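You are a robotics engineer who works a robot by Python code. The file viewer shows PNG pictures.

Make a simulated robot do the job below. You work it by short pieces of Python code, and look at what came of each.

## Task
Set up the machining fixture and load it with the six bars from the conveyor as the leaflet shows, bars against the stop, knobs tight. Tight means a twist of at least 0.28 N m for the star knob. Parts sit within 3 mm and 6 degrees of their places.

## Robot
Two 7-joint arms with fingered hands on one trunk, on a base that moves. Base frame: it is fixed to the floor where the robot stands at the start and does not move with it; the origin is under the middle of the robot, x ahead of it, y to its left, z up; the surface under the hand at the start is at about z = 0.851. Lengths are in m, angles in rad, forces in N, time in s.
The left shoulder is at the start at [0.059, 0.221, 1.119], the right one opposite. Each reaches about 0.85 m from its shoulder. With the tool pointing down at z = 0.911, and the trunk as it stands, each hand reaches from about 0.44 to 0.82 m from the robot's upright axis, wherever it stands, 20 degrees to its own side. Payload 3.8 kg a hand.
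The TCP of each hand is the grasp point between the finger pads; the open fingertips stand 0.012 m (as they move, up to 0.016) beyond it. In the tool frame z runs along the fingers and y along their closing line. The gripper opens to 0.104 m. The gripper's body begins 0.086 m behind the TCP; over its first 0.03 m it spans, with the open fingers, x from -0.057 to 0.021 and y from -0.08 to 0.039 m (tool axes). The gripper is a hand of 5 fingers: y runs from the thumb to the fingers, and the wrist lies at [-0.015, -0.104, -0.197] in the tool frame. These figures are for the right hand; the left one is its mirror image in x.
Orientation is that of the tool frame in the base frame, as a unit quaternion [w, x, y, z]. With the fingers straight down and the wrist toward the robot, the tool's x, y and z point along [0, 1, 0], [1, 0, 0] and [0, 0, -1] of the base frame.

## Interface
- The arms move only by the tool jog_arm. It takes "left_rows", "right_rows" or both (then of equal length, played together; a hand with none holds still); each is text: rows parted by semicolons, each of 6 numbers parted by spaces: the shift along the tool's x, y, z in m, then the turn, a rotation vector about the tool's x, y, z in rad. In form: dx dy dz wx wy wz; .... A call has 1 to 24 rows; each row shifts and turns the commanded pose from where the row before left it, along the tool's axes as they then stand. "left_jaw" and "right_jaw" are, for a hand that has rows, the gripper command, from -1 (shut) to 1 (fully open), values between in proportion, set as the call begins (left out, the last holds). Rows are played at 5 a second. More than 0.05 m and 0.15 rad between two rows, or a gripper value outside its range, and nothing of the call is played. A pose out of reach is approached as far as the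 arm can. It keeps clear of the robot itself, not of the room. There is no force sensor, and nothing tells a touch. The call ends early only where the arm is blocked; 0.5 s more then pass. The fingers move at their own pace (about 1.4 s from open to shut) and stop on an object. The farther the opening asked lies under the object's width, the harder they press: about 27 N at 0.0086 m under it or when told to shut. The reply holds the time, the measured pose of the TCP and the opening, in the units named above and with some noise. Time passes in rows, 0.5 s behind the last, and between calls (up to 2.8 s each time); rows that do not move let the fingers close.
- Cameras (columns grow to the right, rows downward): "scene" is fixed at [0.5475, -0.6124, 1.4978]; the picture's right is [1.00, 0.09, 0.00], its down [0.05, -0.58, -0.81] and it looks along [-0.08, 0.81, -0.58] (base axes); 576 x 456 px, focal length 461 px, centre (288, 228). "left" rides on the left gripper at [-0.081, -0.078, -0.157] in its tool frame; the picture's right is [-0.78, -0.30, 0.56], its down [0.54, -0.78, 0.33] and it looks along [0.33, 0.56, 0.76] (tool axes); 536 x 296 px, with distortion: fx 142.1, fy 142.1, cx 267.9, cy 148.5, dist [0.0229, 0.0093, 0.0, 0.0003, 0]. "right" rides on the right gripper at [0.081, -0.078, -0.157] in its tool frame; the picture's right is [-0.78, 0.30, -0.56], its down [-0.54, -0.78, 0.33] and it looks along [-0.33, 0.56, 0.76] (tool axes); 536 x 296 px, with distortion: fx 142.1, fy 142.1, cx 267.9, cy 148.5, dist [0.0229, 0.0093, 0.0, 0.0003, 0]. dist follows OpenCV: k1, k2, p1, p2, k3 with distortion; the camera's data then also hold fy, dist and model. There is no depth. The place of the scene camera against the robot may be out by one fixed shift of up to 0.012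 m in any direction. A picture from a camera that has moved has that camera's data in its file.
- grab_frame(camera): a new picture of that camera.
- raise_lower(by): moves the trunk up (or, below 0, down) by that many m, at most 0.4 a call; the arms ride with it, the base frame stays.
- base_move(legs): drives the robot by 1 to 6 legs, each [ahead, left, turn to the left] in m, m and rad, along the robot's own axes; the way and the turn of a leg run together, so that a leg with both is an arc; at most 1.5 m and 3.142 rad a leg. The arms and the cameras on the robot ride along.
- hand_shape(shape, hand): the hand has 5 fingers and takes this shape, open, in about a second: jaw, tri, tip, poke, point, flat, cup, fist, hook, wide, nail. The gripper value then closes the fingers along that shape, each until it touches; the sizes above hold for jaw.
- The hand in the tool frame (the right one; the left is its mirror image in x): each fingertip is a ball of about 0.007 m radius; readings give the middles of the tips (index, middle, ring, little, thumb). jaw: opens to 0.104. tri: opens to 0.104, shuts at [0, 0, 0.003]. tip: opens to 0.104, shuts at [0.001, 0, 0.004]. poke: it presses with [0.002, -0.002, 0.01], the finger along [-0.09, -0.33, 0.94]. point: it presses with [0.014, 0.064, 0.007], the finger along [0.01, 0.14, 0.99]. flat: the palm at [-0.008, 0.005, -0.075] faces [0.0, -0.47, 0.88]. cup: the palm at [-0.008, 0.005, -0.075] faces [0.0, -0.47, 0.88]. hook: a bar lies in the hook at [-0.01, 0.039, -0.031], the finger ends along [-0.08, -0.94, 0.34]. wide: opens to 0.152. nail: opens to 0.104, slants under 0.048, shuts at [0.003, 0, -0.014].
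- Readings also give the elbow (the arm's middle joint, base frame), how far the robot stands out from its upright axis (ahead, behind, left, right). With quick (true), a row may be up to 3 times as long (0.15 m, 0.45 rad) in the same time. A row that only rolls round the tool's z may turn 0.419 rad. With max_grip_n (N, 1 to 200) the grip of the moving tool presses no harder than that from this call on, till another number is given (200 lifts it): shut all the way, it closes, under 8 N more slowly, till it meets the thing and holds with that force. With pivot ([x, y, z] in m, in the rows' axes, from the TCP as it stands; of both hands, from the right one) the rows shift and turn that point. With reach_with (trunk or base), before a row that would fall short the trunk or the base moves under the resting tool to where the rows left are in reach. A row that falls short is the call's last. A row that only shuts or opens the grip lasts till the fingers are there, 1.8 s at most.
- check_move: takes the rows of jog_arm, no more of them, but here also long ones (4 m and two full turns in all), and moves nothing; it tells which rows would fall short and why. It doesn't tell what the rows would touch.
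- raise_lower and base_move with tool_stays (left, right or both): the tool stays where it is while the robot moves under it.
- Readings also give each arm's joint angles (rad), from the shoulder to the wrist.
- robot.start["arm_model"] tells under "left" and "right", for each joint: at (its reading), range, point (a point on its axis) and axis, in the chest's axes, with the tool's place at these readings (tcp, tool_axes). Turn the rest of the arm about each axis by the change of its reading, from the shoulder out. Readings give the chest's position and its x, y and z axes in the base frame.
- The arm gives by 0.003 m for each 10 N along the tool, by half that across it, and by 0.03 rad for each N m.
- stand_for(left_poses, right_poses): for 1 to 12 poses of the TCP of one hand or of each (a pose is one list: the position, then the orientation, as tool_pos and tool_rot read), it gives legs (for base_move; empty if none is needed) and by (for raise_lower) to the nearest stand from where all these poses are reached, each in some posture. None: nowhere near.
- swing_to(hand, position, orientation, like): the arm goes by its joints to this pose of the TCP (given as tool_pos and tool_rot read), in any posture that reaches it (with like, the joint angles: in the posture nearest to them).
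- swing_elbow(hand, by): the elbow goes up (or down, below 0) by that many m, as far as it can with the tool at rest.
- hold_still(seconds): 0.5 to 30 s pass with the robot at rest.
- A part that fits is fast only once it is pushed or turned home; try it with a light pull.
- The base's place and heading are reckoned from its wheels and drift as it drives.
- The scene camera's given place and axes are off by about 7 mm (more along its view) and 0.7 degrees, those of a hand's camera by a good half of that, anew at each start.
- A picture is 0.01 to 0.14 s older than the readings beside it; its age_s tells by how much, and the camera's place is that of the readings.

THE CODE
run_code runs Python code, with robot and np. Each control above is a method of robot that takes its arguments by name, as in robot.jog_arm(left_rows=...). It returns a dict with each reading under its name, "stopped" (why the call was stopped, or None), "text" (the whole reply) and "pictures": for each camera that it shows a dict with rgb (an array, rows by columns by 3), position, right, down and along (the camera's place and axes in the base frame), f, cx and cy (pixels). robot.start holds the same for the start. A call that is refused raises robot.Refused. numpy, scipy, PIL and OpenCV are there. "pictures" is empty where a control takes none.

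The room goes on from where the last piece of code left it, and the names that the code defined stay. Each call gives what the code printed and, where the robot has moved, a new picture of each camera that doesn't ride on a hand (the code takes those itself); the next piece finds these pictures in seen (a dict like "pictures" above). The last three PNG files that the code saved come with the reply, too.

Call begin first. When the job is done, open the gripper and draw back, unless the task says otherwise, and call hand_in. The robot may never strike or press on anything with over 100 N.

Request:
begin()

```text
The code runs in /workdir/runs/start0.
clock: 0.0
left_tool_pos: [0.3409, 0.4889, 1.2061]
left_tool_rot: [0.0, 0.707, 0.707, 0.0]
left_finger_gap: 0.1038
left_shape: jaw
left_fingertips: [[-0.0063, 0.0581, 0.0036], [0.0109, 0.0592, 0.0038], [0.0277, 0.0595, -0.0003], [0.043, 0.0571, -0.0198], [0.0006, -0.0586, 0.0018]]
left_joint angles: [0.379, 1.459, 0.864, 1.775, 1.555, -2.004, 0.131]
left_elbow: [0.0817, 0.5154, 1.1121]
right_tool_pos: [0.4245, 0.0697, 1.1204]
right_tool_rot: [0.0, 0.707, 0.707, 0.0]
right_finger_gap: 0.1035
right_shape: jaw
right_fingertips: [[0.0051, 0.0581, 0.0026], [-0.011, 0.0595, 0.004], [-0.0277, 0.0591, -0.0002], [-0.0429, 0.0567, -0.0193], [-0.0004, -0.0592, 0.0022]]
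right_joint angles: [2.021, 0.213, -1.23, 1.82, -1.873, 1.895, -1.648]
right_elbow: [0.3374, -0.2586, 1.2084]
trunk travel left (down, up): [-0.2, 0.256]
robot x, y, heading: [-0.0024, 0.0009, -0.003]
stands out: [0.501, 0.322, 0.57, 0.316]
chest position: [0.0201, -0.0001, 1.1263]
chest axes: [[0.9851, 0.0, -0.1721], [0.0, 1.0, -0.0001], [0.1721, 0.0001, 0.9851]]
at 0 s; pictures: scene
```

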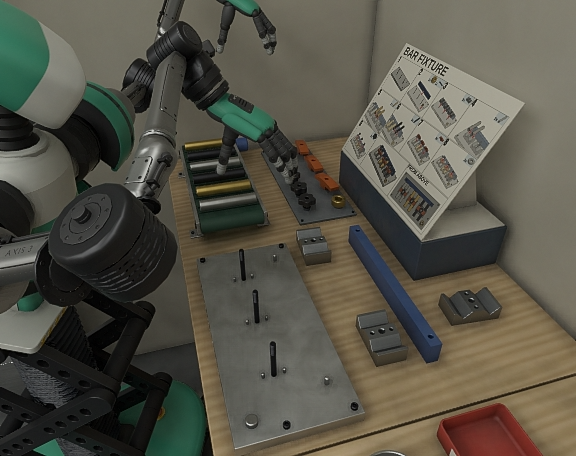

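```python
from PIL import Image
import json
def save(p,name,s=1):
    im=Image.fromarray(p['rgb'] if isinstance(p,dict) else p)
    if s!=1: im=im.resize((int(im.width*s),int(im.height*s)),Image.LANCZOS)
    im.save(name)
print({k:v for k,v in robot.start.items() if k not in('pictures','text')})
for c in ['left','right','scene']:
    r=robot.grab_frame(camera=c)
    p=r['pictures'][c]
    print(c,{k:v for k,v in p.items() if k!='rgb'})
    save(p,c+'.png',2.5)
```

```text
{'stopped': None, 'clock': 0.0, 'left_tool_pos': [0.3409, 0.4889, 1.2061], 'left_tool_rot': [0.0, 0.707, 0.707, 0.0], 'left_finger_gap': 0.1038, 'left_shape': 'jaw', 'left_fingertips': [[-0.0063, 0.0581, 0.0036], [0.0109, 0.0592, 0.0038], [0.0277, 0.0595, -0.0003], [0.043, 0.0571, -0.0198], [0.0006, -0.0586, 0.0018]], 'left_joint angles': [0.379, 1.459, 0.864, 1.775, 1.555, -2.004, 0.131], 'left_elbow': [0.0817, 0.5154, 1.1121], 'right_tool_pos': [0.4245, 0.0697, 1.1204], 'right_tool_rot': [0.0, 0.707, 0.707, 0.0], 'right_finger_gap': 0.1035, 'right_shape': 'jaw', 'right_fingertips': [[0.0051, 0.0581, 0.0026], [-0.011, 0.0595, 0.004], [-0.0277, 0.0591, -0.0002], [-0.0429, 0.0567, -0.0193], [-0.0004, -0.0592, 0.0022]], 'right_joint angles': [2.021, 0.213, -1.23, 1.82, -1.873, 1.895, -1.648], 'right_elbow': [0.3374, -0.2586, 1.2084], 'trunk travel left (down, up)': [-0.2, 0.256], 'robot x, y, heading': [-0.0024, 0.0009, -0.003], 'stands out': [0.501, 0.322, 0.57, 0.316], 'chest position': [0.0201, -0.0001, 1.1263], 'chest axes': [[0.9851, 0.0, -0.1721], [0.0, 1.0, -0.0001], [0.1721, 0.0001, 0.9851]], 'arm_model': {'left': {'at': [0.37891, 1.45962, 0.86481, 1.775, 1.55439, -2.00434, 0.13142], 'range': [[-1.15192, 2.96706], [-0.40143, 2.56563], [-2.56563, 2.56563], [0.03491, 2.51327], [-2.86234, 2.86234],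 [-2.00713, 2.00713], [-3.00197, 3.00197]], 'point': [[0.0397, 0.1519, 0.0002], [0.0397, 0.2209, 0.0003], [0.0433, 0.308, -0.0088], [0.0612, 0.5137, -0.0019], [0.0967, 0.5305, 0.0998], [0.1653, 0.5039, 0.3104], [0.2055, 0.5039, 0.2728]], 'axis': [[0.0, -1.0, -0.0001], [0.929, 0.0, 0.3702], [-0.041, -0.9938, 0.1029], [0.9456, -0.0719, -0.3173], [-0.3078, 0.119, -0.944], [-0.0902, -0.9913, -0.0956], [-0.7303, 0.0006, 0.6832]], 'slides': [False, False, False, False, False, False, False], 'tcp': [0.3021, 0.4888, 0.134], 'tool_axes': [[0.0006, 1.0, -0.0002], [0.9851, -0.0006, 0.1721], [0.1721, -0.0003, -0.9851]]}, 'right': {'at': [2.02057, 0.21328, -1.22958, 1.81968, -1.87274, 1.89613, -1.64777], 'range': [[-1.15192, 2.96706], [-0.40143, 2.56563], [-2.56563, 2.56563], [0.03491, 2.51327], [-2.86234, 2.86234], [-2.00713, 2.00713], [-3.00197, 3.00197]], 'point': [[0.0397, -0.1522, 0.0002], [0.0397, -0.2213, 0.0002], [0.1168, -0.2398, 0.0374], [0.2977, -0.2559, 0.1358], [0.3039, -0.1561, 0.1793], [0.2629, 0.0546, 0.2399], [0.3031, 0.0546, 0.2023]], 'axis': [[0.0, -1.0, -0.0001], [0.4349, 0.0001, -0.9005], [0.8801, -0.2117, 0.425], [-0.4736, -0.3272, 0.8177], [-0.1838, 0.9447, 0.2715], [-0.6815, 0.0766, -0.7278], [0.73, 0.0002, -0.6835]], 'slides': [False, False, False, False, False, False, False], 'tcp': [0.3997, 0.0697, 0.0635], 'tool_axes': [[-0.0003, 1.0, -0.0001], [0.9852, 0.0003, 0.1717], [0.1717, 0.0, -0.9852]]}}}
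left {'position': array([0.264 , 0.4079, 1.3634]), 'right': array([-0.2975, -0.7764, -0.5558]), 'down': array([-0.7762,  0.5356, -0.3327]), 'along': array([ 0.5559,  0.3324, -0.7619]), 'f': 142.1, 'cx': 267.9, 'cy': 148.5, 'fy': 142.1, 'dist': array([0.0229, 0.0093, 0.    , 0.0003, 0.    ]), 'model': 'radial', 'age_s': 0.048}
right {'position': array([0.3471, 0.1501, 1.2758]), 'right': array([ 0.2974, -0.7767,  0.5552]), 'down': array([-0.7769, -0.5349, -0.3322]), 'along': array([ 0.5551, -0.3325, -0.7625]), 'f': 142.1, 'cx': 267.9, 'cy': 148.5, 'fy': 142.1, 'dist': array([0.0229, 0.0093, 0.    , 0.0003, 0.    ]), 'model': 'radial', 'age_s': 0.032}
scene {'position': array([ 0.5475, -0.6124,  1.4978]), 'right': array([0.9957, 0.0925, 0.    ]), 'down': array([ 0.054 , -0.5814, -0.8118]), 'along': array([-0.0751,  0.8084, -0.5839]), 'f': 460.7, 'cx': 288.0, 'cy': 228.0, 'age_s': 0.035}
at 0 s; pictures: left.png, right.png, scene.png
```

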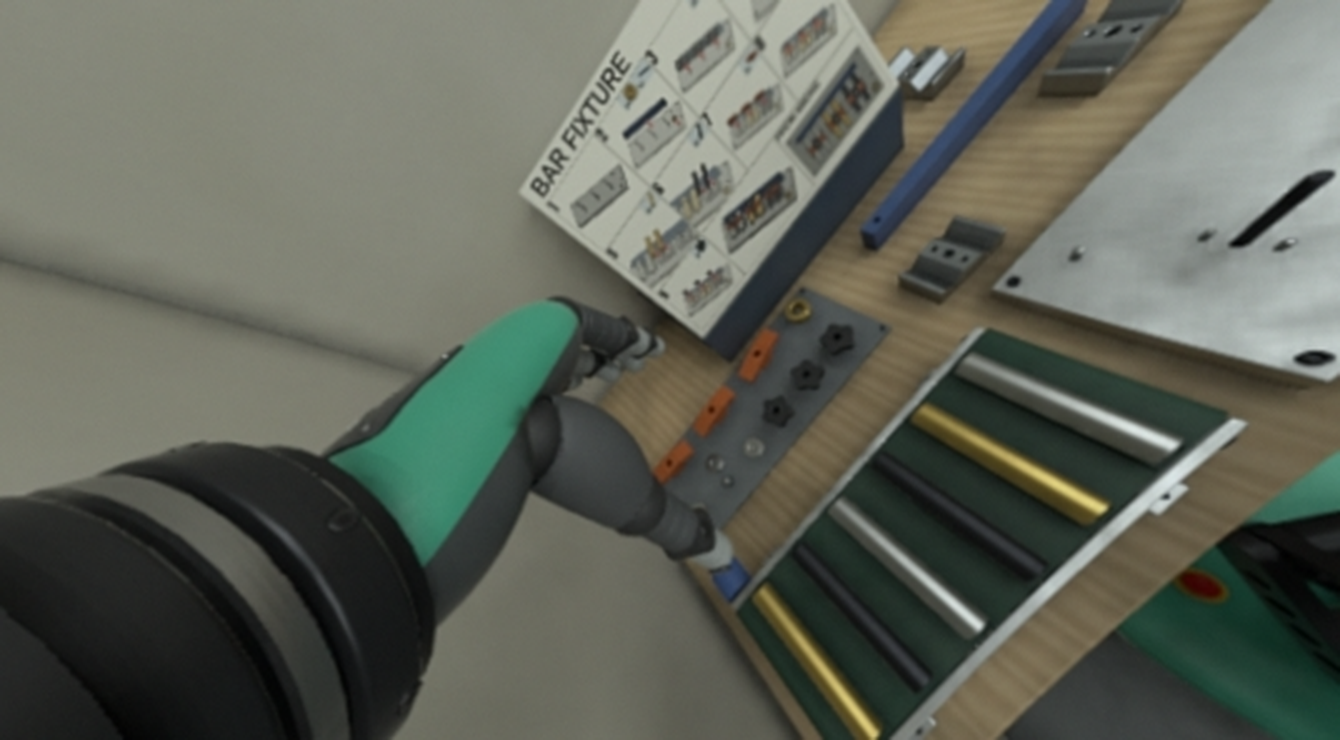

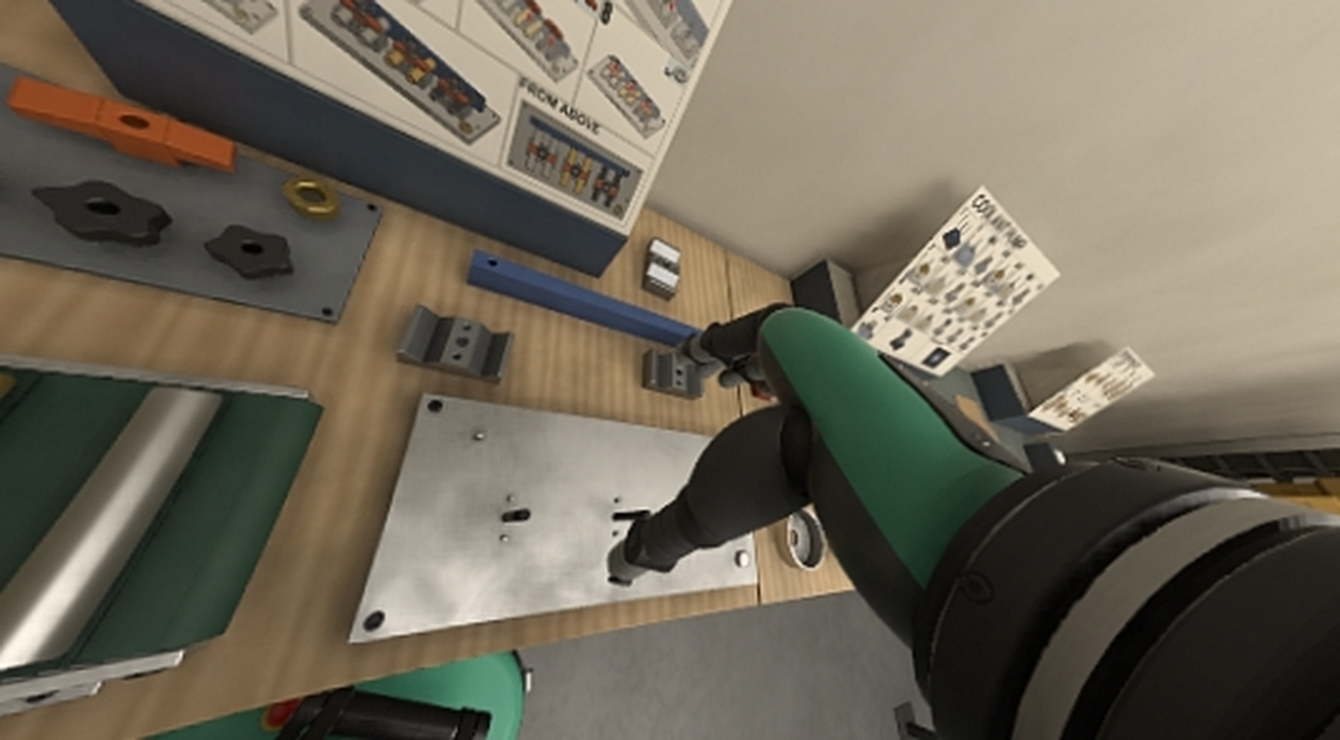

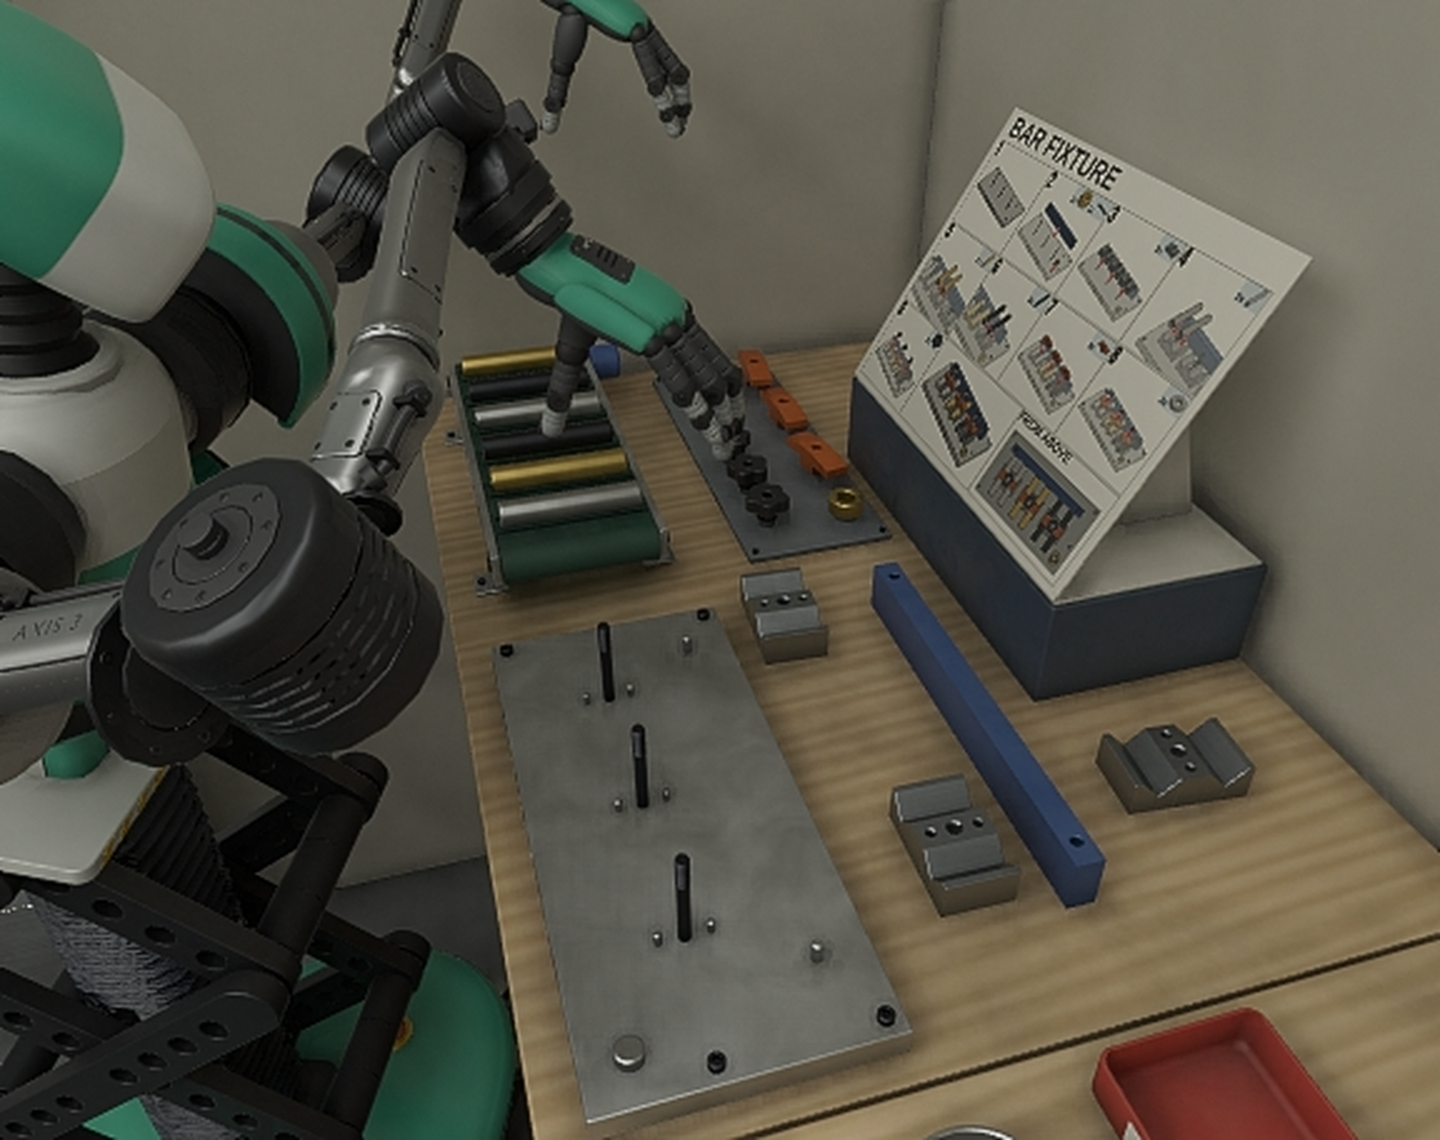

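```python
import cv2, time
from scipy.spatial.transform import Rotation as Rot
np.set_printoptions(precision=4,suppress=True,linewidth=160)
def q2R(q): return Rot.from_quat([q[1],q[2],q[3],q[0]]).as_matrix()
def R2q(R):
    q=Rot.from_matrix(R).as_quat(); return [float(q[3]),float(q[0]),float(q[1]),float(q[2])]
def ray(p,u,v):
    f=p['f']; x=(u-p['cx'])/f; y=(v-p['cy'])/p.get('fy',f)
    if p.get('dist') is not None:
        K=np.array([[f,0,p['cx']],[0,p.get('fy',f),p['cy']],[0,0,1.]])
        x,y=cv2.undistortPointsIter(np.array([[[u,v]]],float),K,np.array(p['dist'],float),None,None,(3,100,1e-10))[0,0]
    d=x*np.array(p['right'])+y*np.array(p['down'])+np.array(p['along'])
    return np.array(p['position']),d/np.linalg.norm(d)
def onz(p,u,v,z):
    o,d=ray(p,u,v); return o+d*(z-o[2])/d[2]
def proj(p,X):
    X=np.atleast_2d(np.array(X,float))-np.array(p['position'])
    c=np.stack([X@p['right'],X@p['down'],X@p['along']],1)
    x=c[:,0]/c[:,2]; y=c[:,1]/c[:,2]
    if p.get('dist') is not None:
        k1,k2,p1,p2,k3=p['dist']; r2=x*x+y*y; k=1+k1*r2+k2*r2**2+k3*r2**3
        x,y=x*k+2*p1*x*y+p2*(r2+2*x*x), y*k+p1*(r2+2*y*y)+2*p2*x*y
    return np.stack([p['cx']+p['f']*x,p['cy']+p.get('fy',p['f'])*y],1)
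def tri(obs):
    A=np.zeros((3,3));b=np.zeros(3)
    rs=[ray(*o) for o in obs]
    for o,d in rs:
        M=np.eye(3)-np.outer(d,d);A+=M;b+=M@o
    X=np.linalg.solve(A,b)
    return X,[round(float(np.linalg.norm(np.cross(X-o,d))),4) for o,d in rs]
def grab(c):
    global last
    r=robot.grab_frame(camera=c); 
    return r['pictures'][c]
S0=grab('scene');L0=grab('left');R0=grab('right')
r=robot.grab_frame(camera='scene'); print(r.keys()); print(r['text'])
k=2.5
def s(u,v): return (u/k-0.5+0.5/k,v/k-0.5+0.5/k)
print('leaflet TL',tri([(S0,*s(1016,108)),(L0,*s(520,191))]))
print('leaflet BL',tri([(S0,*s(853,378)),(L0,*s(706,338))]))
print('leaflet BR',tri([(S0,*s(1056,600)),(R0,*s(630,236)),(L0,*s(898,88))]))
print('plate far-left',tri([(S0,*s(716,608)),(R0,*s(424,395)),(L0,*s(992,291))]))
print('plate near-left',tri([(S0,*s(492,646)),(R0,*s(349,640))]))
print('stop hole',tri([(S0,*s(894,576)),(R0,*s(492,263)),(L0,*s(877,220))]))
print('ring',tri([(S0,*s(845,496)),(R0,*s(312,195)),(L0,*s(797,309))]))
print('knob1',tri([(S0,*s(768,494)),(R0,*s(252,248)),(L0,*s(838,337))]))
print('TR', onz(S0,*s(1312,258),1.19))
for nm,uv in dict(pr=(912,1031),pn=(588,1118)).items(): print(nm,onz(S0,*s(*uv),0.865))
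```

```text
dict_keys(['stopped', 'text', 'taken', 'pictures'])
taken
leaflet TL (array([0.7237, 0.5744, 1.2096]), [0.0012, 0.0012])
leaflet BL (array([0.5843, 0.5165, 0.9453]), [0.0006, 0.0006])
leaflet BR (array([0.741 , 0.1316, 0.9458]), [0.0043, 0.0051, 0.0012])
plate far-left (array([0.4613, 0.2089, 0.8614]), [0.0056, 0.0066, 0.002])
plate near-left (array([0.2761, 0.138 , 0.8623]), [0.0026, 0.0026])
stop hole (array([0.622 , 0.2392, 0.8861]), [0.0035, 0.0067, 0.0039])
ring (array([0.5783, 0.3888, 0.8754]), [0.0031, 0.0065, 0.0037])
knob1 (array([0.4997, 0.3693, 0.8858]), [0.0041, 0.0059, 0.0025])
TR [0.9043 0.2461 1.19  ]
pr [ 0.6254 -0.2004  0.865 ]
pn [ 0.4403 -0.2721  0.865 ]
at 0 s; pictures: none, as the robot has not moved
```

```python
ST=dict(robot.start)
def upd(r):
    global ST
    for k,v in r.items():
        if k not in('pictures',): ST[k]=v
    if r.get('stopped'): print('STOPPED:',r['stopped'])
    return r
def pose(h): return np.array(ST[h+'_tool_pos']),q2R(ST[h+'_tool_rot'])
def mkrows(p0,R0_,wps,step=0.04,rstep=0.12):
    rows=[];p=np.array(p0,float);R=R0_.copy()
    for (p1,R1) in wps:
        p1=np.array(p1,float)
        w=Rot.from_matrix(R.T@R1).as_rotvec(); d=p1-p
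        n=int(max(1,np.ceil(np.linalg.norm(d)/step-1e-9),np.ceil(np.linalg.norm(w)/rstep-1e-9)))
        for i in range(n):
            rows.append(np.r_[R.T@(d/n),w/n]); R=R@Rot.from_rotvec(w/n).as_matrix()
        p=p1
    return rows
def rtxt(rows): return '; '.join(' '.join('%.5f'%x for x in r) for r in rows)
def Rz(a): return Rot.from_euler('z',a,degrees=True).as_matrix()
def Rx(a): return Rot.from_euler('x',a,degrees=True).as_matrix()
def Ry(a): return Rot.from_euler('y',a,degrees=True).as_matrix()
RD=np.array([[0,1,0],[1,0,0],[0,0,-1.]])
def check(h,wps):
    p,R=pose(h); rows=mkrows(p,R,wps,step=0.2,rstep=0.5)
    r=robot.check_move(**{h+'_rows':rtxt(rows)}); return r['text']
def rectify(p,O,U,V,w,h,res):
    a,b=np.meshgrid(np.arange(int(w/res))*res,np.arange(int(h/res))*res)
    X=np.array(O)+a.reshape(-1,1)*np.array(U)+b.reshape(-1,1)*np.array(V)
    uv=proj(p,X).astype(np.float32)
    dep=(X-np.array(p['position']))@np.array(p['along']); uv[dep<0.01]=-100
    return cv2.remap(p['rgb'],uv[:,0].reshape(a.shape),uv[:,1].reshape(a.shape),cv2.INTER_CUBIC)
LTL=np.array([0.7237,0.5744,1.2096]);LBL=np.array([0.5843,0.5165,0.9453]);LBR=np.array([0.741,0.1316,0.9458])
LU=(LBR-LBL)/np.linalg.norm(LBR-LBL); LV=(LBL-LTL); LV-=LU*(LV@LU); LV/=np.linalg.norm(LV); LN=np.cross(LU,LV); print(LU,LV,LN)
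save(rectify(S0,LTL-0.01*LU-0.01*LV,LU,LV,0.44,0.33,0.0004),'a.png')
print(check('left',[([0.50,0.50,1.15],Rz(40)@RD)]))
print(check('left',[([0.52,0.50,1.12],Rz(60)@RD)]))
```

```text
[ 0.3771 -0.9262  0.0012] [-0.4589 -0.188  -0.8684] [ 0.8045  0.3269 -0.4959]
every row is in reach
left fingertips at the last pose, as now bent (base frame): [[0.548, 0.533, 1.147], [0.538, 0.546, 1.146], [0.528, 0.56, 1.15], [0.516, 0.569, 1.169], [0.455, 0.462, 1.148]]
every row is in reach
left fingertips at the last pose, as now bent (base frame): [[0.554, 0.547, 1.117], [0.54, 0.557, 1.116], [0.526, 0.566, 1.12], [0.511, 0.571, 1.139], [0.49, 0.449, 1.118]]
at 0 s; pictures: scene, a.png
```

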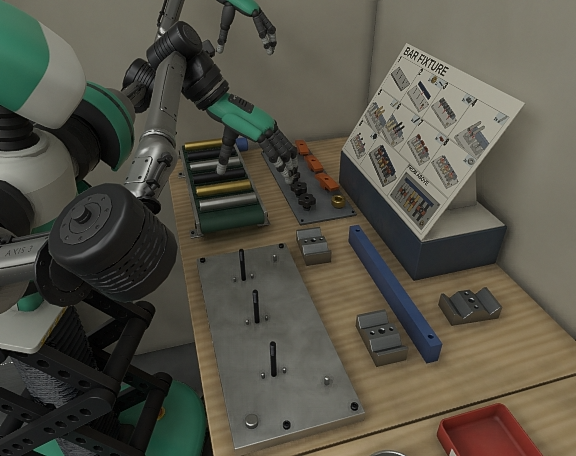

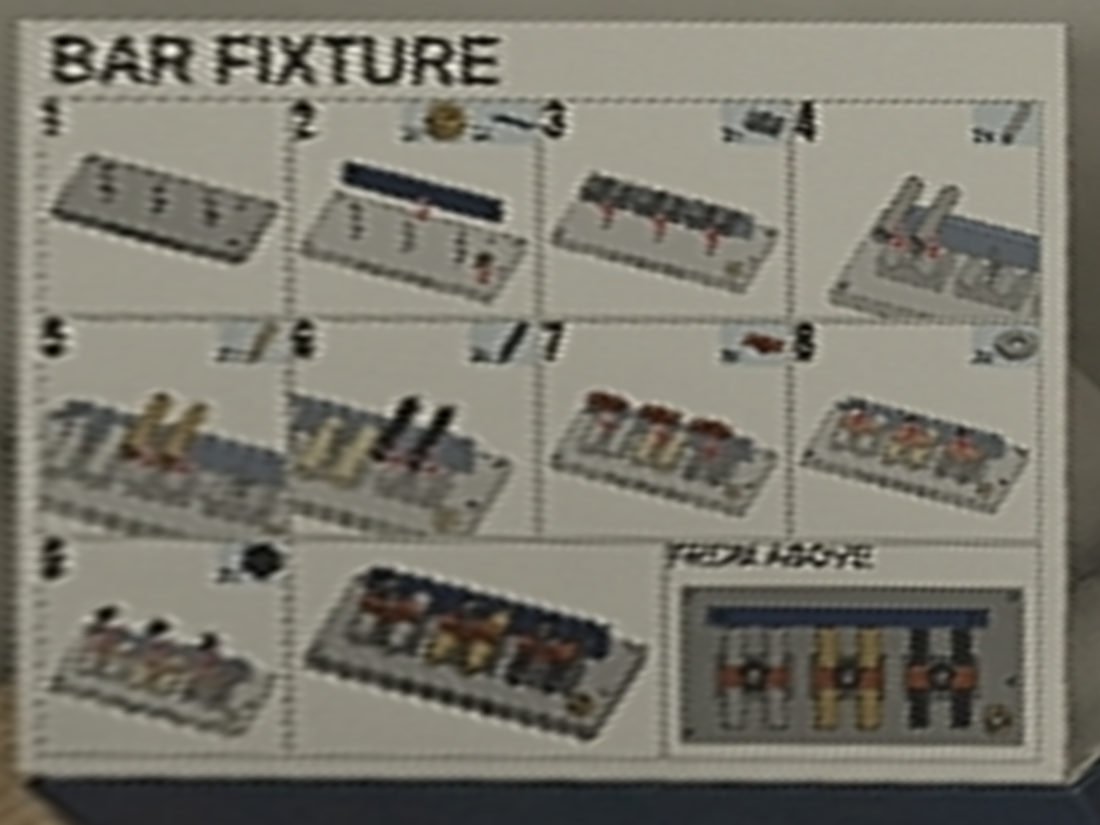

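```python
LOG=[]
CMD={}
def go(h,wps,step=0.04,rstep=0.12,jaw=None,frm=None,verbose=True,**kw):
    if isinstance(wps,tuple): wps=[wps]
    p,R=pose(h) if frm is None else frm
    rows=mkrows(p,R,wps,step,rstep)
    for i in range(0,len(rows),24):
        a={h+'_rows':rtxt(rows[i:i+24])}
        if jaw is not None: a[h+'_jaw']=jaw
        a.update(kw)
        r=upd(robot.jog_arm(**a))
        if r.get('stopped'): break
    p2,R2=pose(h); pt,Rt=wps[-1]
    CMD[h]=(np.array(pt,float),Rt)
    if verbose: print(h,'t=%.1f'%ST['clock'],'pos',p2,'err mm',((p2-pt)*1000).round(1),'rot err deg',np.degrees(Rot.from_matrix(R2@Rt.T).as_rotvec()).round(2),'gap',ST[h+'_finger_gap'],'q',np.array(ST[h+'_joint angles']).round(2))
    return r
PICS=[]
def shot(c,name=None,s=2.5):
    p=grab(c)
    if c!='scene': p['tool']=pose(c)
    p['cam']=c; p['id']=len(PICS); p['base']=list(ST['robot x, y, heading']); PICS.append(p)
    if name: save(p,name,s)
    return p
def handpts(h):
    sx=1 if h=='right' else -1
    P=np.array([[0.006,0.066,0.011],[0.024,0.066,-0.03],[-0.058,0.066,-0.02],[-0.03,0.068,0.008],[0,-0.068,0.011],[0.024,0.074,-0.06],[-0.058,0.074,-0.06],[0.081,-0.078,-0.157],[0.11,-0.078,-0.157],[0.09,-0.05,-0.14],[-0.015,-0.104,-0.197]])
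    P[:,0]*=sx; return P
def leafclear(h,p,R): return (-((np.array(p)+handpts(h)@R.T)-LBL)@LN).min()
for p,R in [([0.56,0.50,1.10],Rz(60)@RD),([0.58,0.47,1.08],Rz(70)@RD)]:
    print(leafclear('left',p,R))
r=go('left',([0.55,0.50,1.12],Rz(65)@RD)); print(r['text'])
L1=shot('left','left.png')
save(rectify(L1,LTL-0.01*LU-0.01*LV,LU,LV,0.44,0.33,0.0004),'a.png')
```

```text
0.04777536153536827
0.037706872742453136
left t=2.7 pos [0.5487 0.5037 1.1193] err mm [-1.3  3.7 -0.7] rot err deg [-0.02 -0.11  0.04] gap 0.1038 q [-0.31  2.2   0.58  1.4   1.48 -1.49  1.31]
clock: 2.7
left_tool_pos: [0.5487, 0.5037, 1.1193]
left_tool_rot: [0.001, 0.216, 0.976, 0.0]
left_finger_gap: 0.1038
left_shape: jaw
left_fingertips: [[-0.0063, 0.0581, 0.0036], [0.0109, 0.0592, 0.0038], [0.0277, 0.0595, -0.0003], [0.043, 0.0571, -0.0198], [0.0006, -0.0586, 0.0018]]
left_joint angles: [-0.312, 2.197, 0.585, 1.398, 1.484, -1.494, 1.311]
left_elbow: [0.1677, 0.4499, 1.2683]
right_tool_pos: [0.425, 0.0711, 1.1188]
right_tool_rot: [0.0, 0.707, 0.707, 0.0]
right_finger_gap: 0.1035
right_shape: jaw
right_fingertips: [[0.0051, 0.0581, 0.0026], [-0.011, 0.0595, 0.004], [-0.0277, 0.0591, -0.0002], [-0.0429, 0.0567, -0.0193], [-0.0004, -0.0592, 0.0022]]
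right_joint angles: [2.021, 0.213, -1.229, 1.819, -1.873, 1.897, -1.648]
right_elbow: [0.3374, -0.2586, 1.2084]
left joints allow a turn about the tool's z of: [2.094, -1.047]
trunk travel left (down, up): [-0.2, 0.256]
robot x, y, heading: [-0.0024, 0.0009, -0.003]
stands out: [0.589, 0.322, 0.583, 0.315]
chest position: [0.0182, -0.0012, 1.1257]
chest axes: [[0.9852, -0.0001, -0.1715], [0.0, 1.0, -0.0004], [0.1715, 0.0004, 0.9852]]
at 3 s; pictures: scene, left.png, a.png
```

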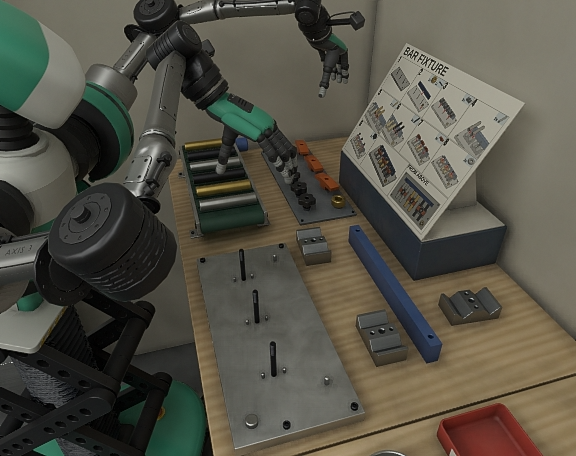

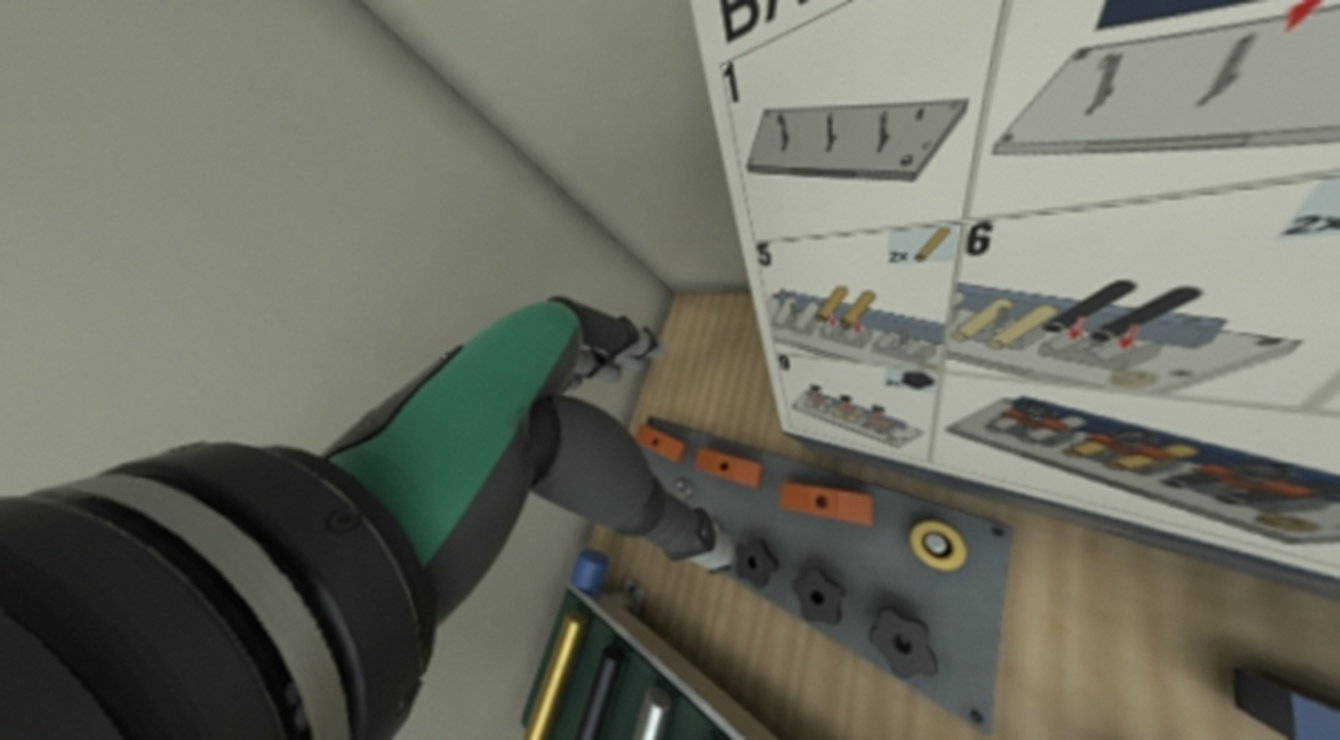

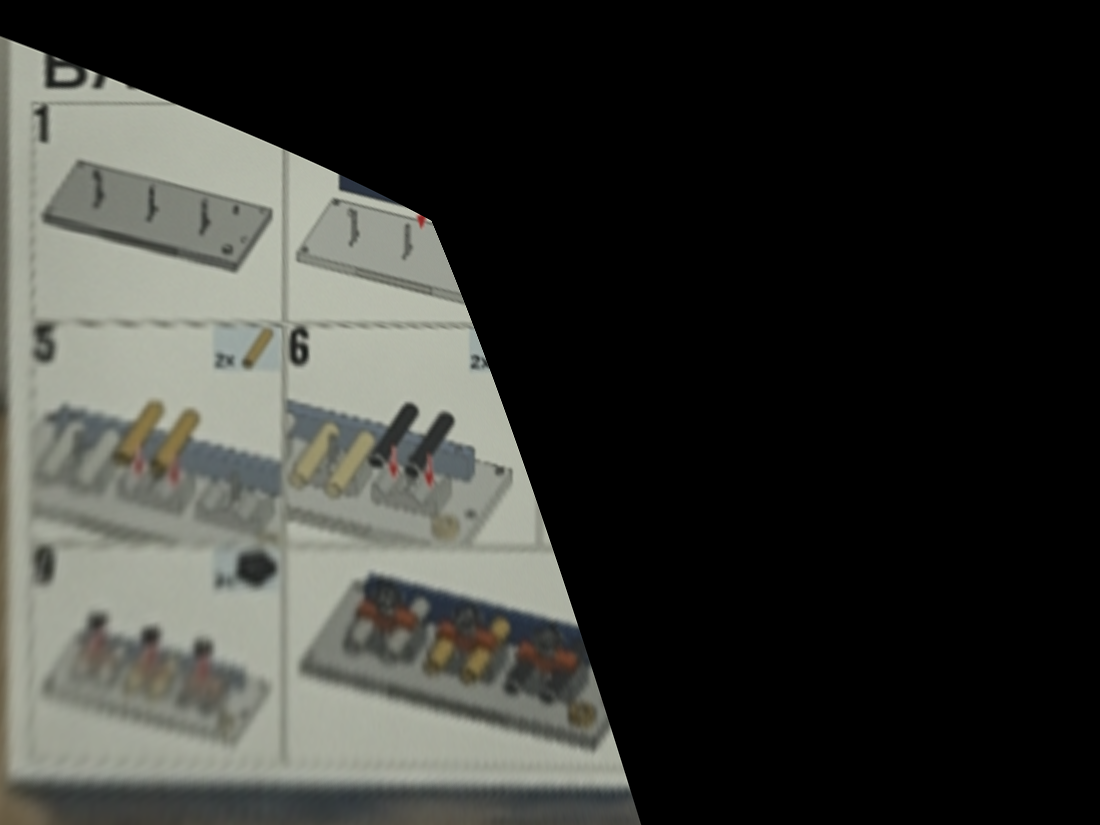

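```python
ims=[]
for p,R in [([0.60,0.50,1.19],Rz(55)@RD),([0.65,0.39,1.19],Rz(55)@RD),([0.61,0.33,1.08],Rz(55)@RD)]:
    print(leafclear('left',p,R))
    assert leafclear('left',p,R)>0.025
    print(check('left',[(p,R)])[:200])
    r=go('left',(p,R))
    L1=shot('left')
    ims.append(rectify(L1,LTL-0.01*LU-0.01*LV,LU,LV,0.44,0.33,0.0003))
for i,im in enumerate(ims): save(im,'a%d.png'%i)
```

```text
0.05770394321973533
every row is in reach
left fingertips at the last pose, as now bent (base frame): [[0.64, 0.54, 1.188], [0.626, 0.551, 1.187], [0.613, 0.561, 1.191], [0.599, 0.568, 1.21], [0.567, 0.448, 1.189]]
left t=3.9 pos [0.6038 0.4945 1.1895] err mm [ 3.8 -5.5 -0.5] rot err deg [-0.29  0.21 -0.28] gap 0.1038 q [-0.48  2.41  0.72  0.96  1.65 -1.45  0.94]
0.053436087160152156
every row is in reach
left fingertips at the last pose, as now bent (base frame): [[0.686, 0.436, 1.188], [0.673, 0.447, 1.187], [0.659, 0.457, 1.191], [0.645, 0.463, 1.21], [0.614, 0.343, 1.188]]
left t=5.2 pos [0.6457 0.3931 1.1904] err mm [-4.3  3.1  0.4] rot err deg [ 0.29  0.15 -0.17] gap 0.1038 q [-0.71  2.56  1.11  0.87  1.44 -1.61  1.08]
0.05067698054689387
every row is in reach
left fingertips at the last pose, as now bent (base frame): [[0.651, 0.373, 1.077], [0.638, 0.383, 1.076], [0.624, 0.394, 1.08], [0.61, 0.4, 1.099], [0.579, 0.28, 1.078]]
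left t=6.5 pos [0.6129 0.3286 1.0808] err mm [ 2.9 -1.4  0.8] rot err deg [ 0.01 -0.36  0.56] gap 0.1038 q [-0.74  2.38  1.07  1.44  1.38 -1.58  1.51]
at 7 s; pictures: scene, a0.png, a1.png, a2.png
```

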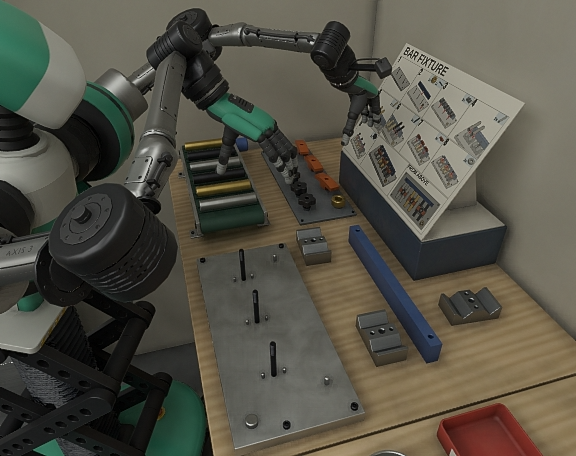

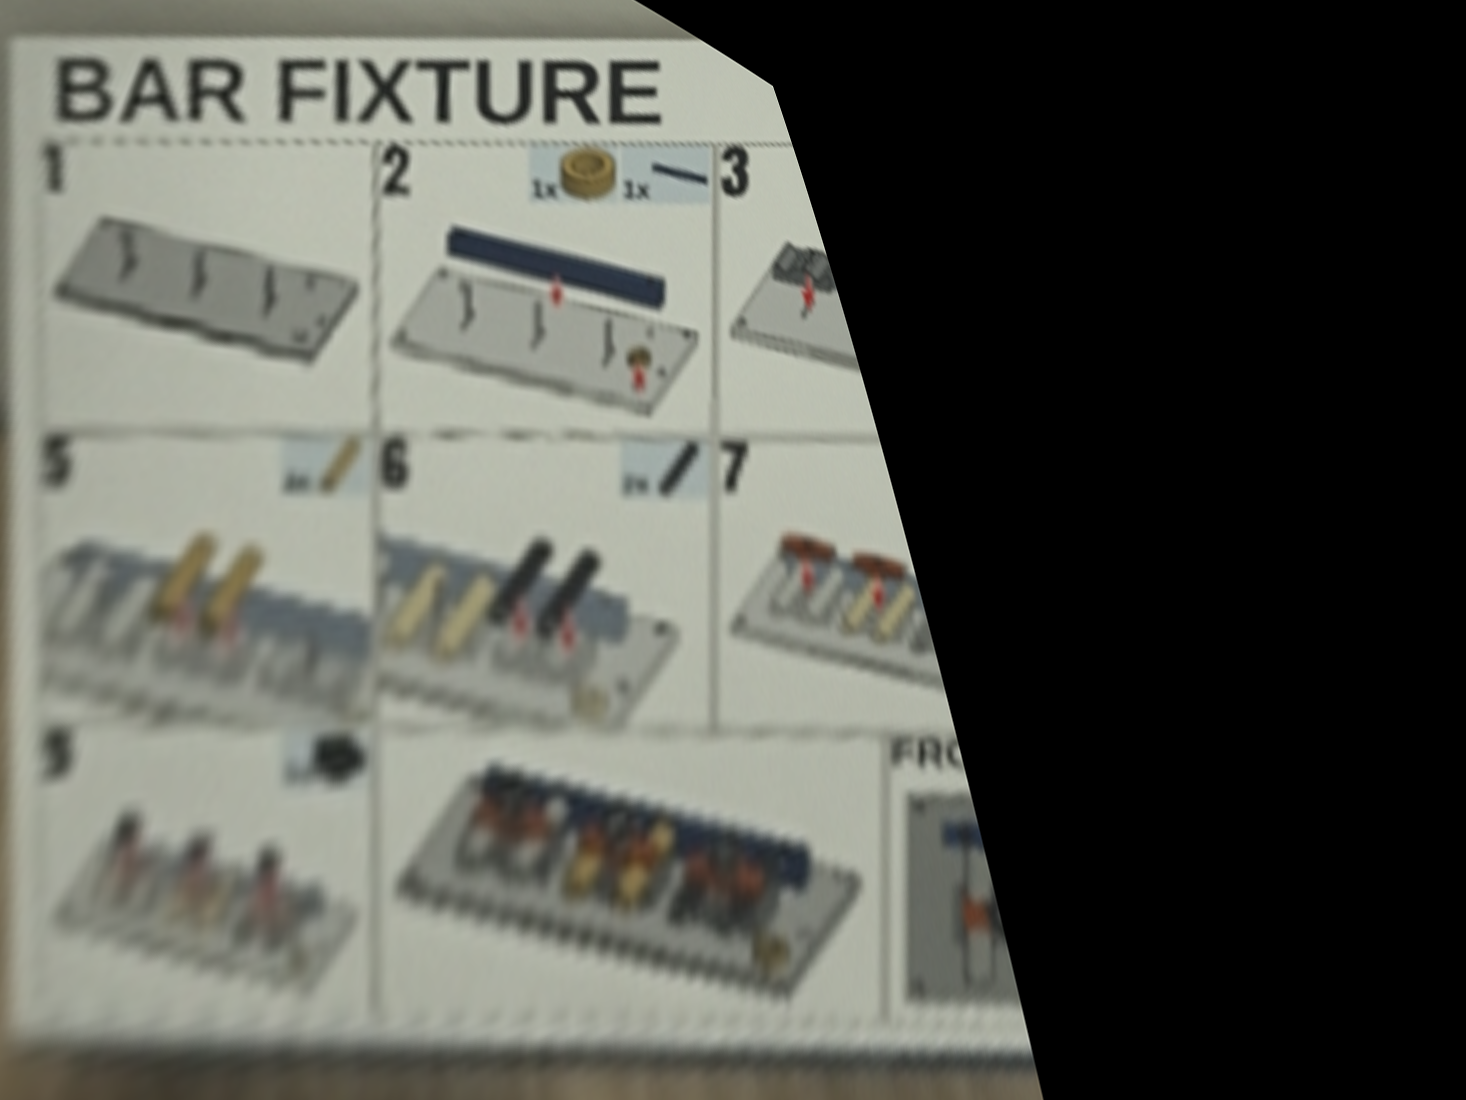

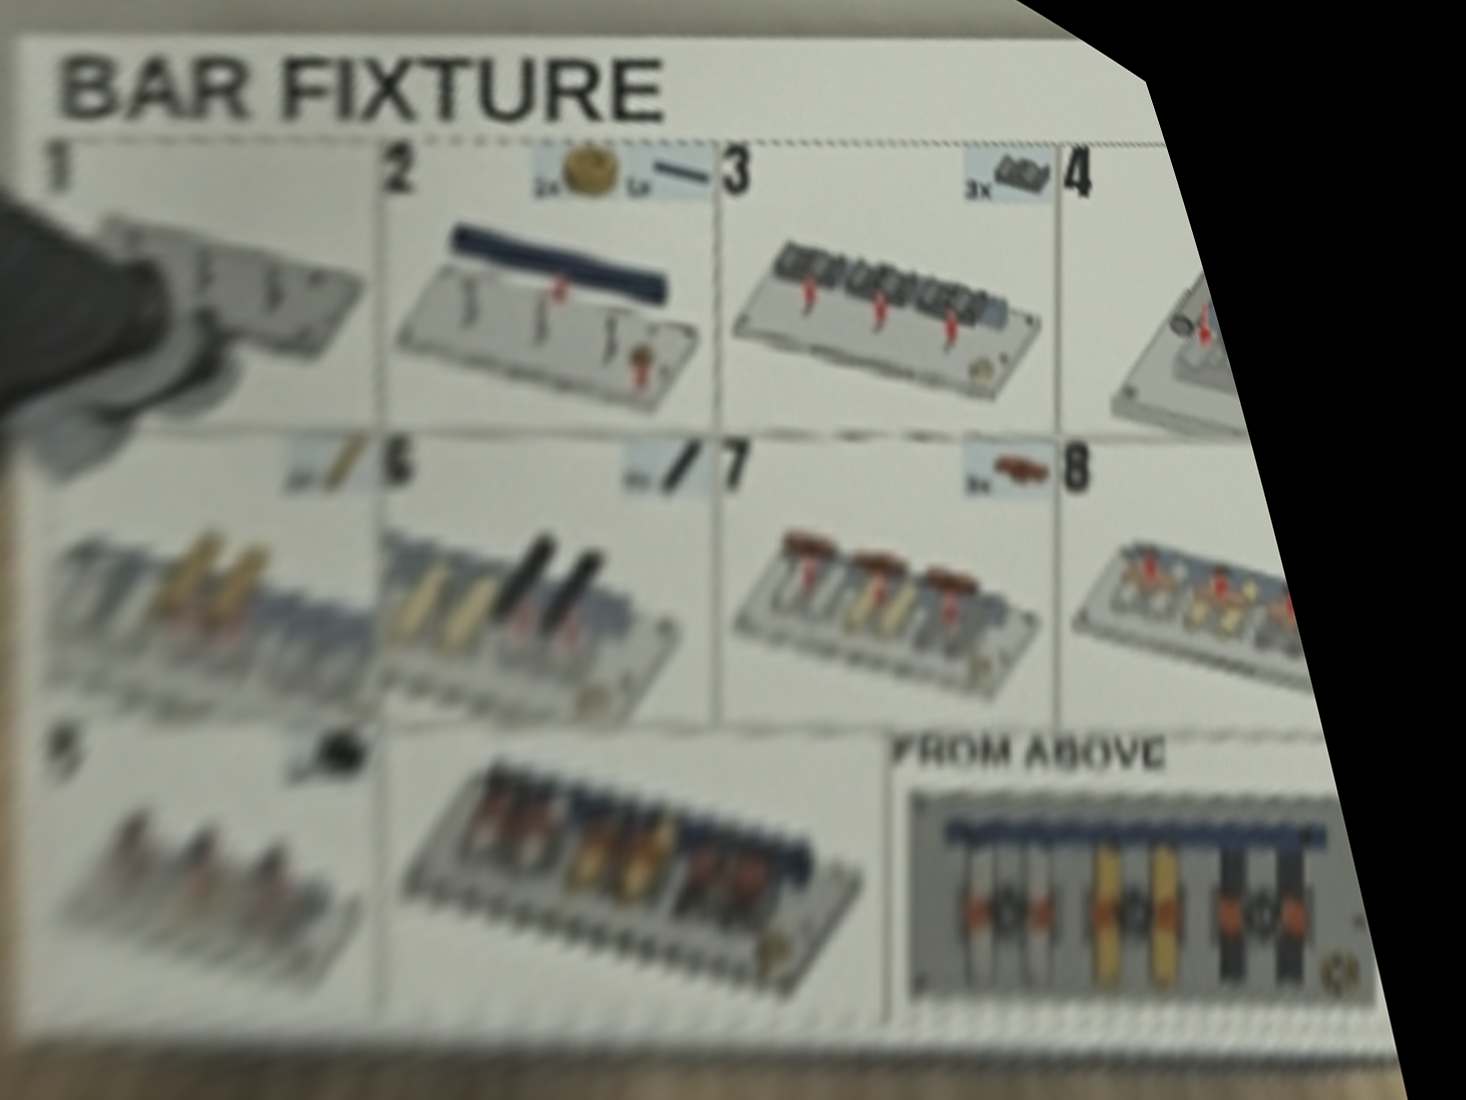

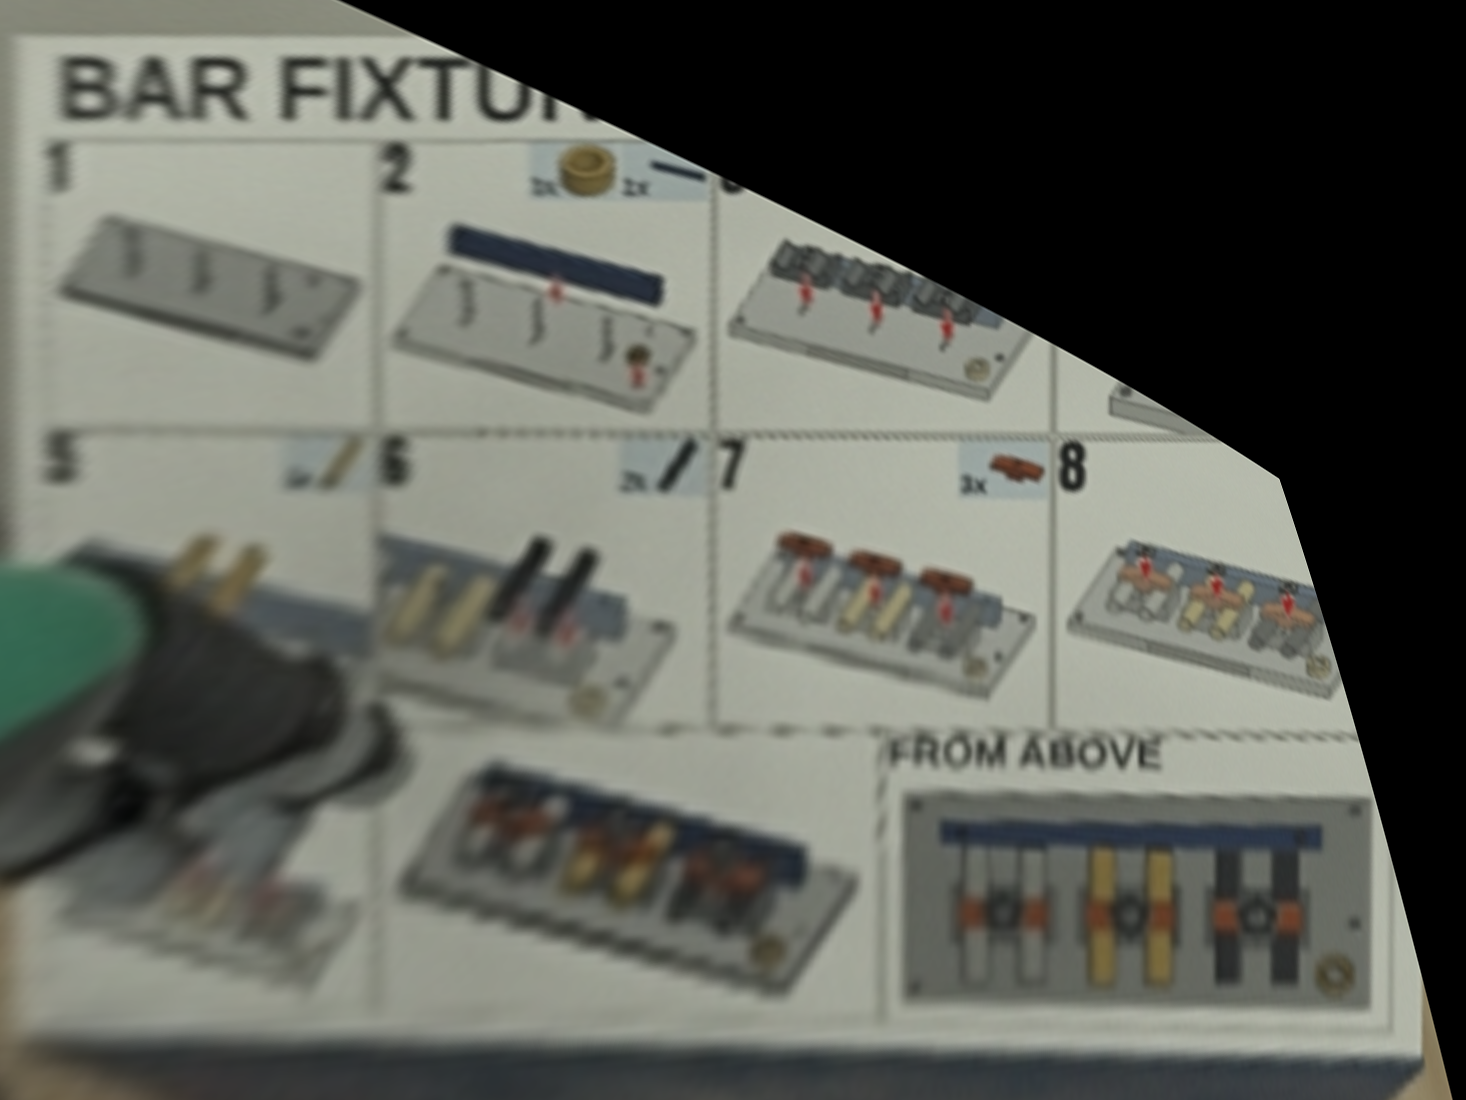

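```python
ims=[]
def settle(t=0.5):
    return upd(robot.hold_still(seconds=t))
r=settle(); print(pose('left')[0],ST['chest position'])
for p,R in [([0.675,0.29,1.15],Rz(50)@RD),([0.635,0.25,1.05],Rz(50)@RD)]:
    print(leafclear('left',p,R))
    assert leafclear('left',p,R)>0.025
    print(check('left',[(p,R)])[:200])
    r=go('left',(p,R)); 
    for i in range(3):
        settle(); print(pose('left')[0]-p,ST['chest position'])
    L1=shot('left')
    ims.append(rectify(L1,LTL+0.2*LU-0.01*LV,LU,LV,0.23,0.33,0.00025))
for i,im in enumerate(ims): save(im,'a%d.png'%i)
```

```text
[0.6132 0.3285 1.0808] [0.0209, 0.0011, 1.1257]
0.04403776696467317
left hand would fall short: row 1 (row 1: joint 2 at its end (1 is at the shoulder); short by 0.025 m and 0.017 rad; another posture of the arm reaches the last pose; with reach_with the robot looks f
left t=8.2 pos [0.6614 0.3034 1.1303] err mm [-13.6  13.4 -19.7] rot err deg [ 0.18 -0.19  1.46] gap 0.1038 q [-0.98  2.56  1.47  1.08  1.17 -1.7   1.27]
[-0.0134  0.0135 -0.0197] [0.0192, 0.0001, 1.1307]
[-0.0135  0.0136 -0.0198] [0.0192, 0.0001, 1.1307]
[-0.0135  0.0135 -0.0198] [0.0192, 0.0001, 1.1307]
0.03970029987496742
every row is in reach
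left fingertips at the last pose, as now bent (base frame): [[0.672, 0.286, 1.048], [0.66, 0.298, 1.047], [0.647, 0.31, 1.051], [0.634, 0.317, 1.07], [0.592, 0.201, 1.05]]
left t=10.8 pos [0.6296 0.2469 1.0529] err mm [-5.4 -3.1  2.9] rot err deg [-0.04 -0.11 -0.24] gap 0.1038 q [-0.96  2.5   1.29  1.41  1.27 -1.63  1.56]
[-0.0052 -0.0028  0.0027] [0.0194, 0.0, 1.1294]
[-0.0051 -0.0028  0.0027] [0.0194, 0.0, 1.1294]
[-0.0051 -0.0028  0.0027] [0.0195, 0.0, 1.1294]
at 12 s; pictures: scene, a0.png, a1.png
```

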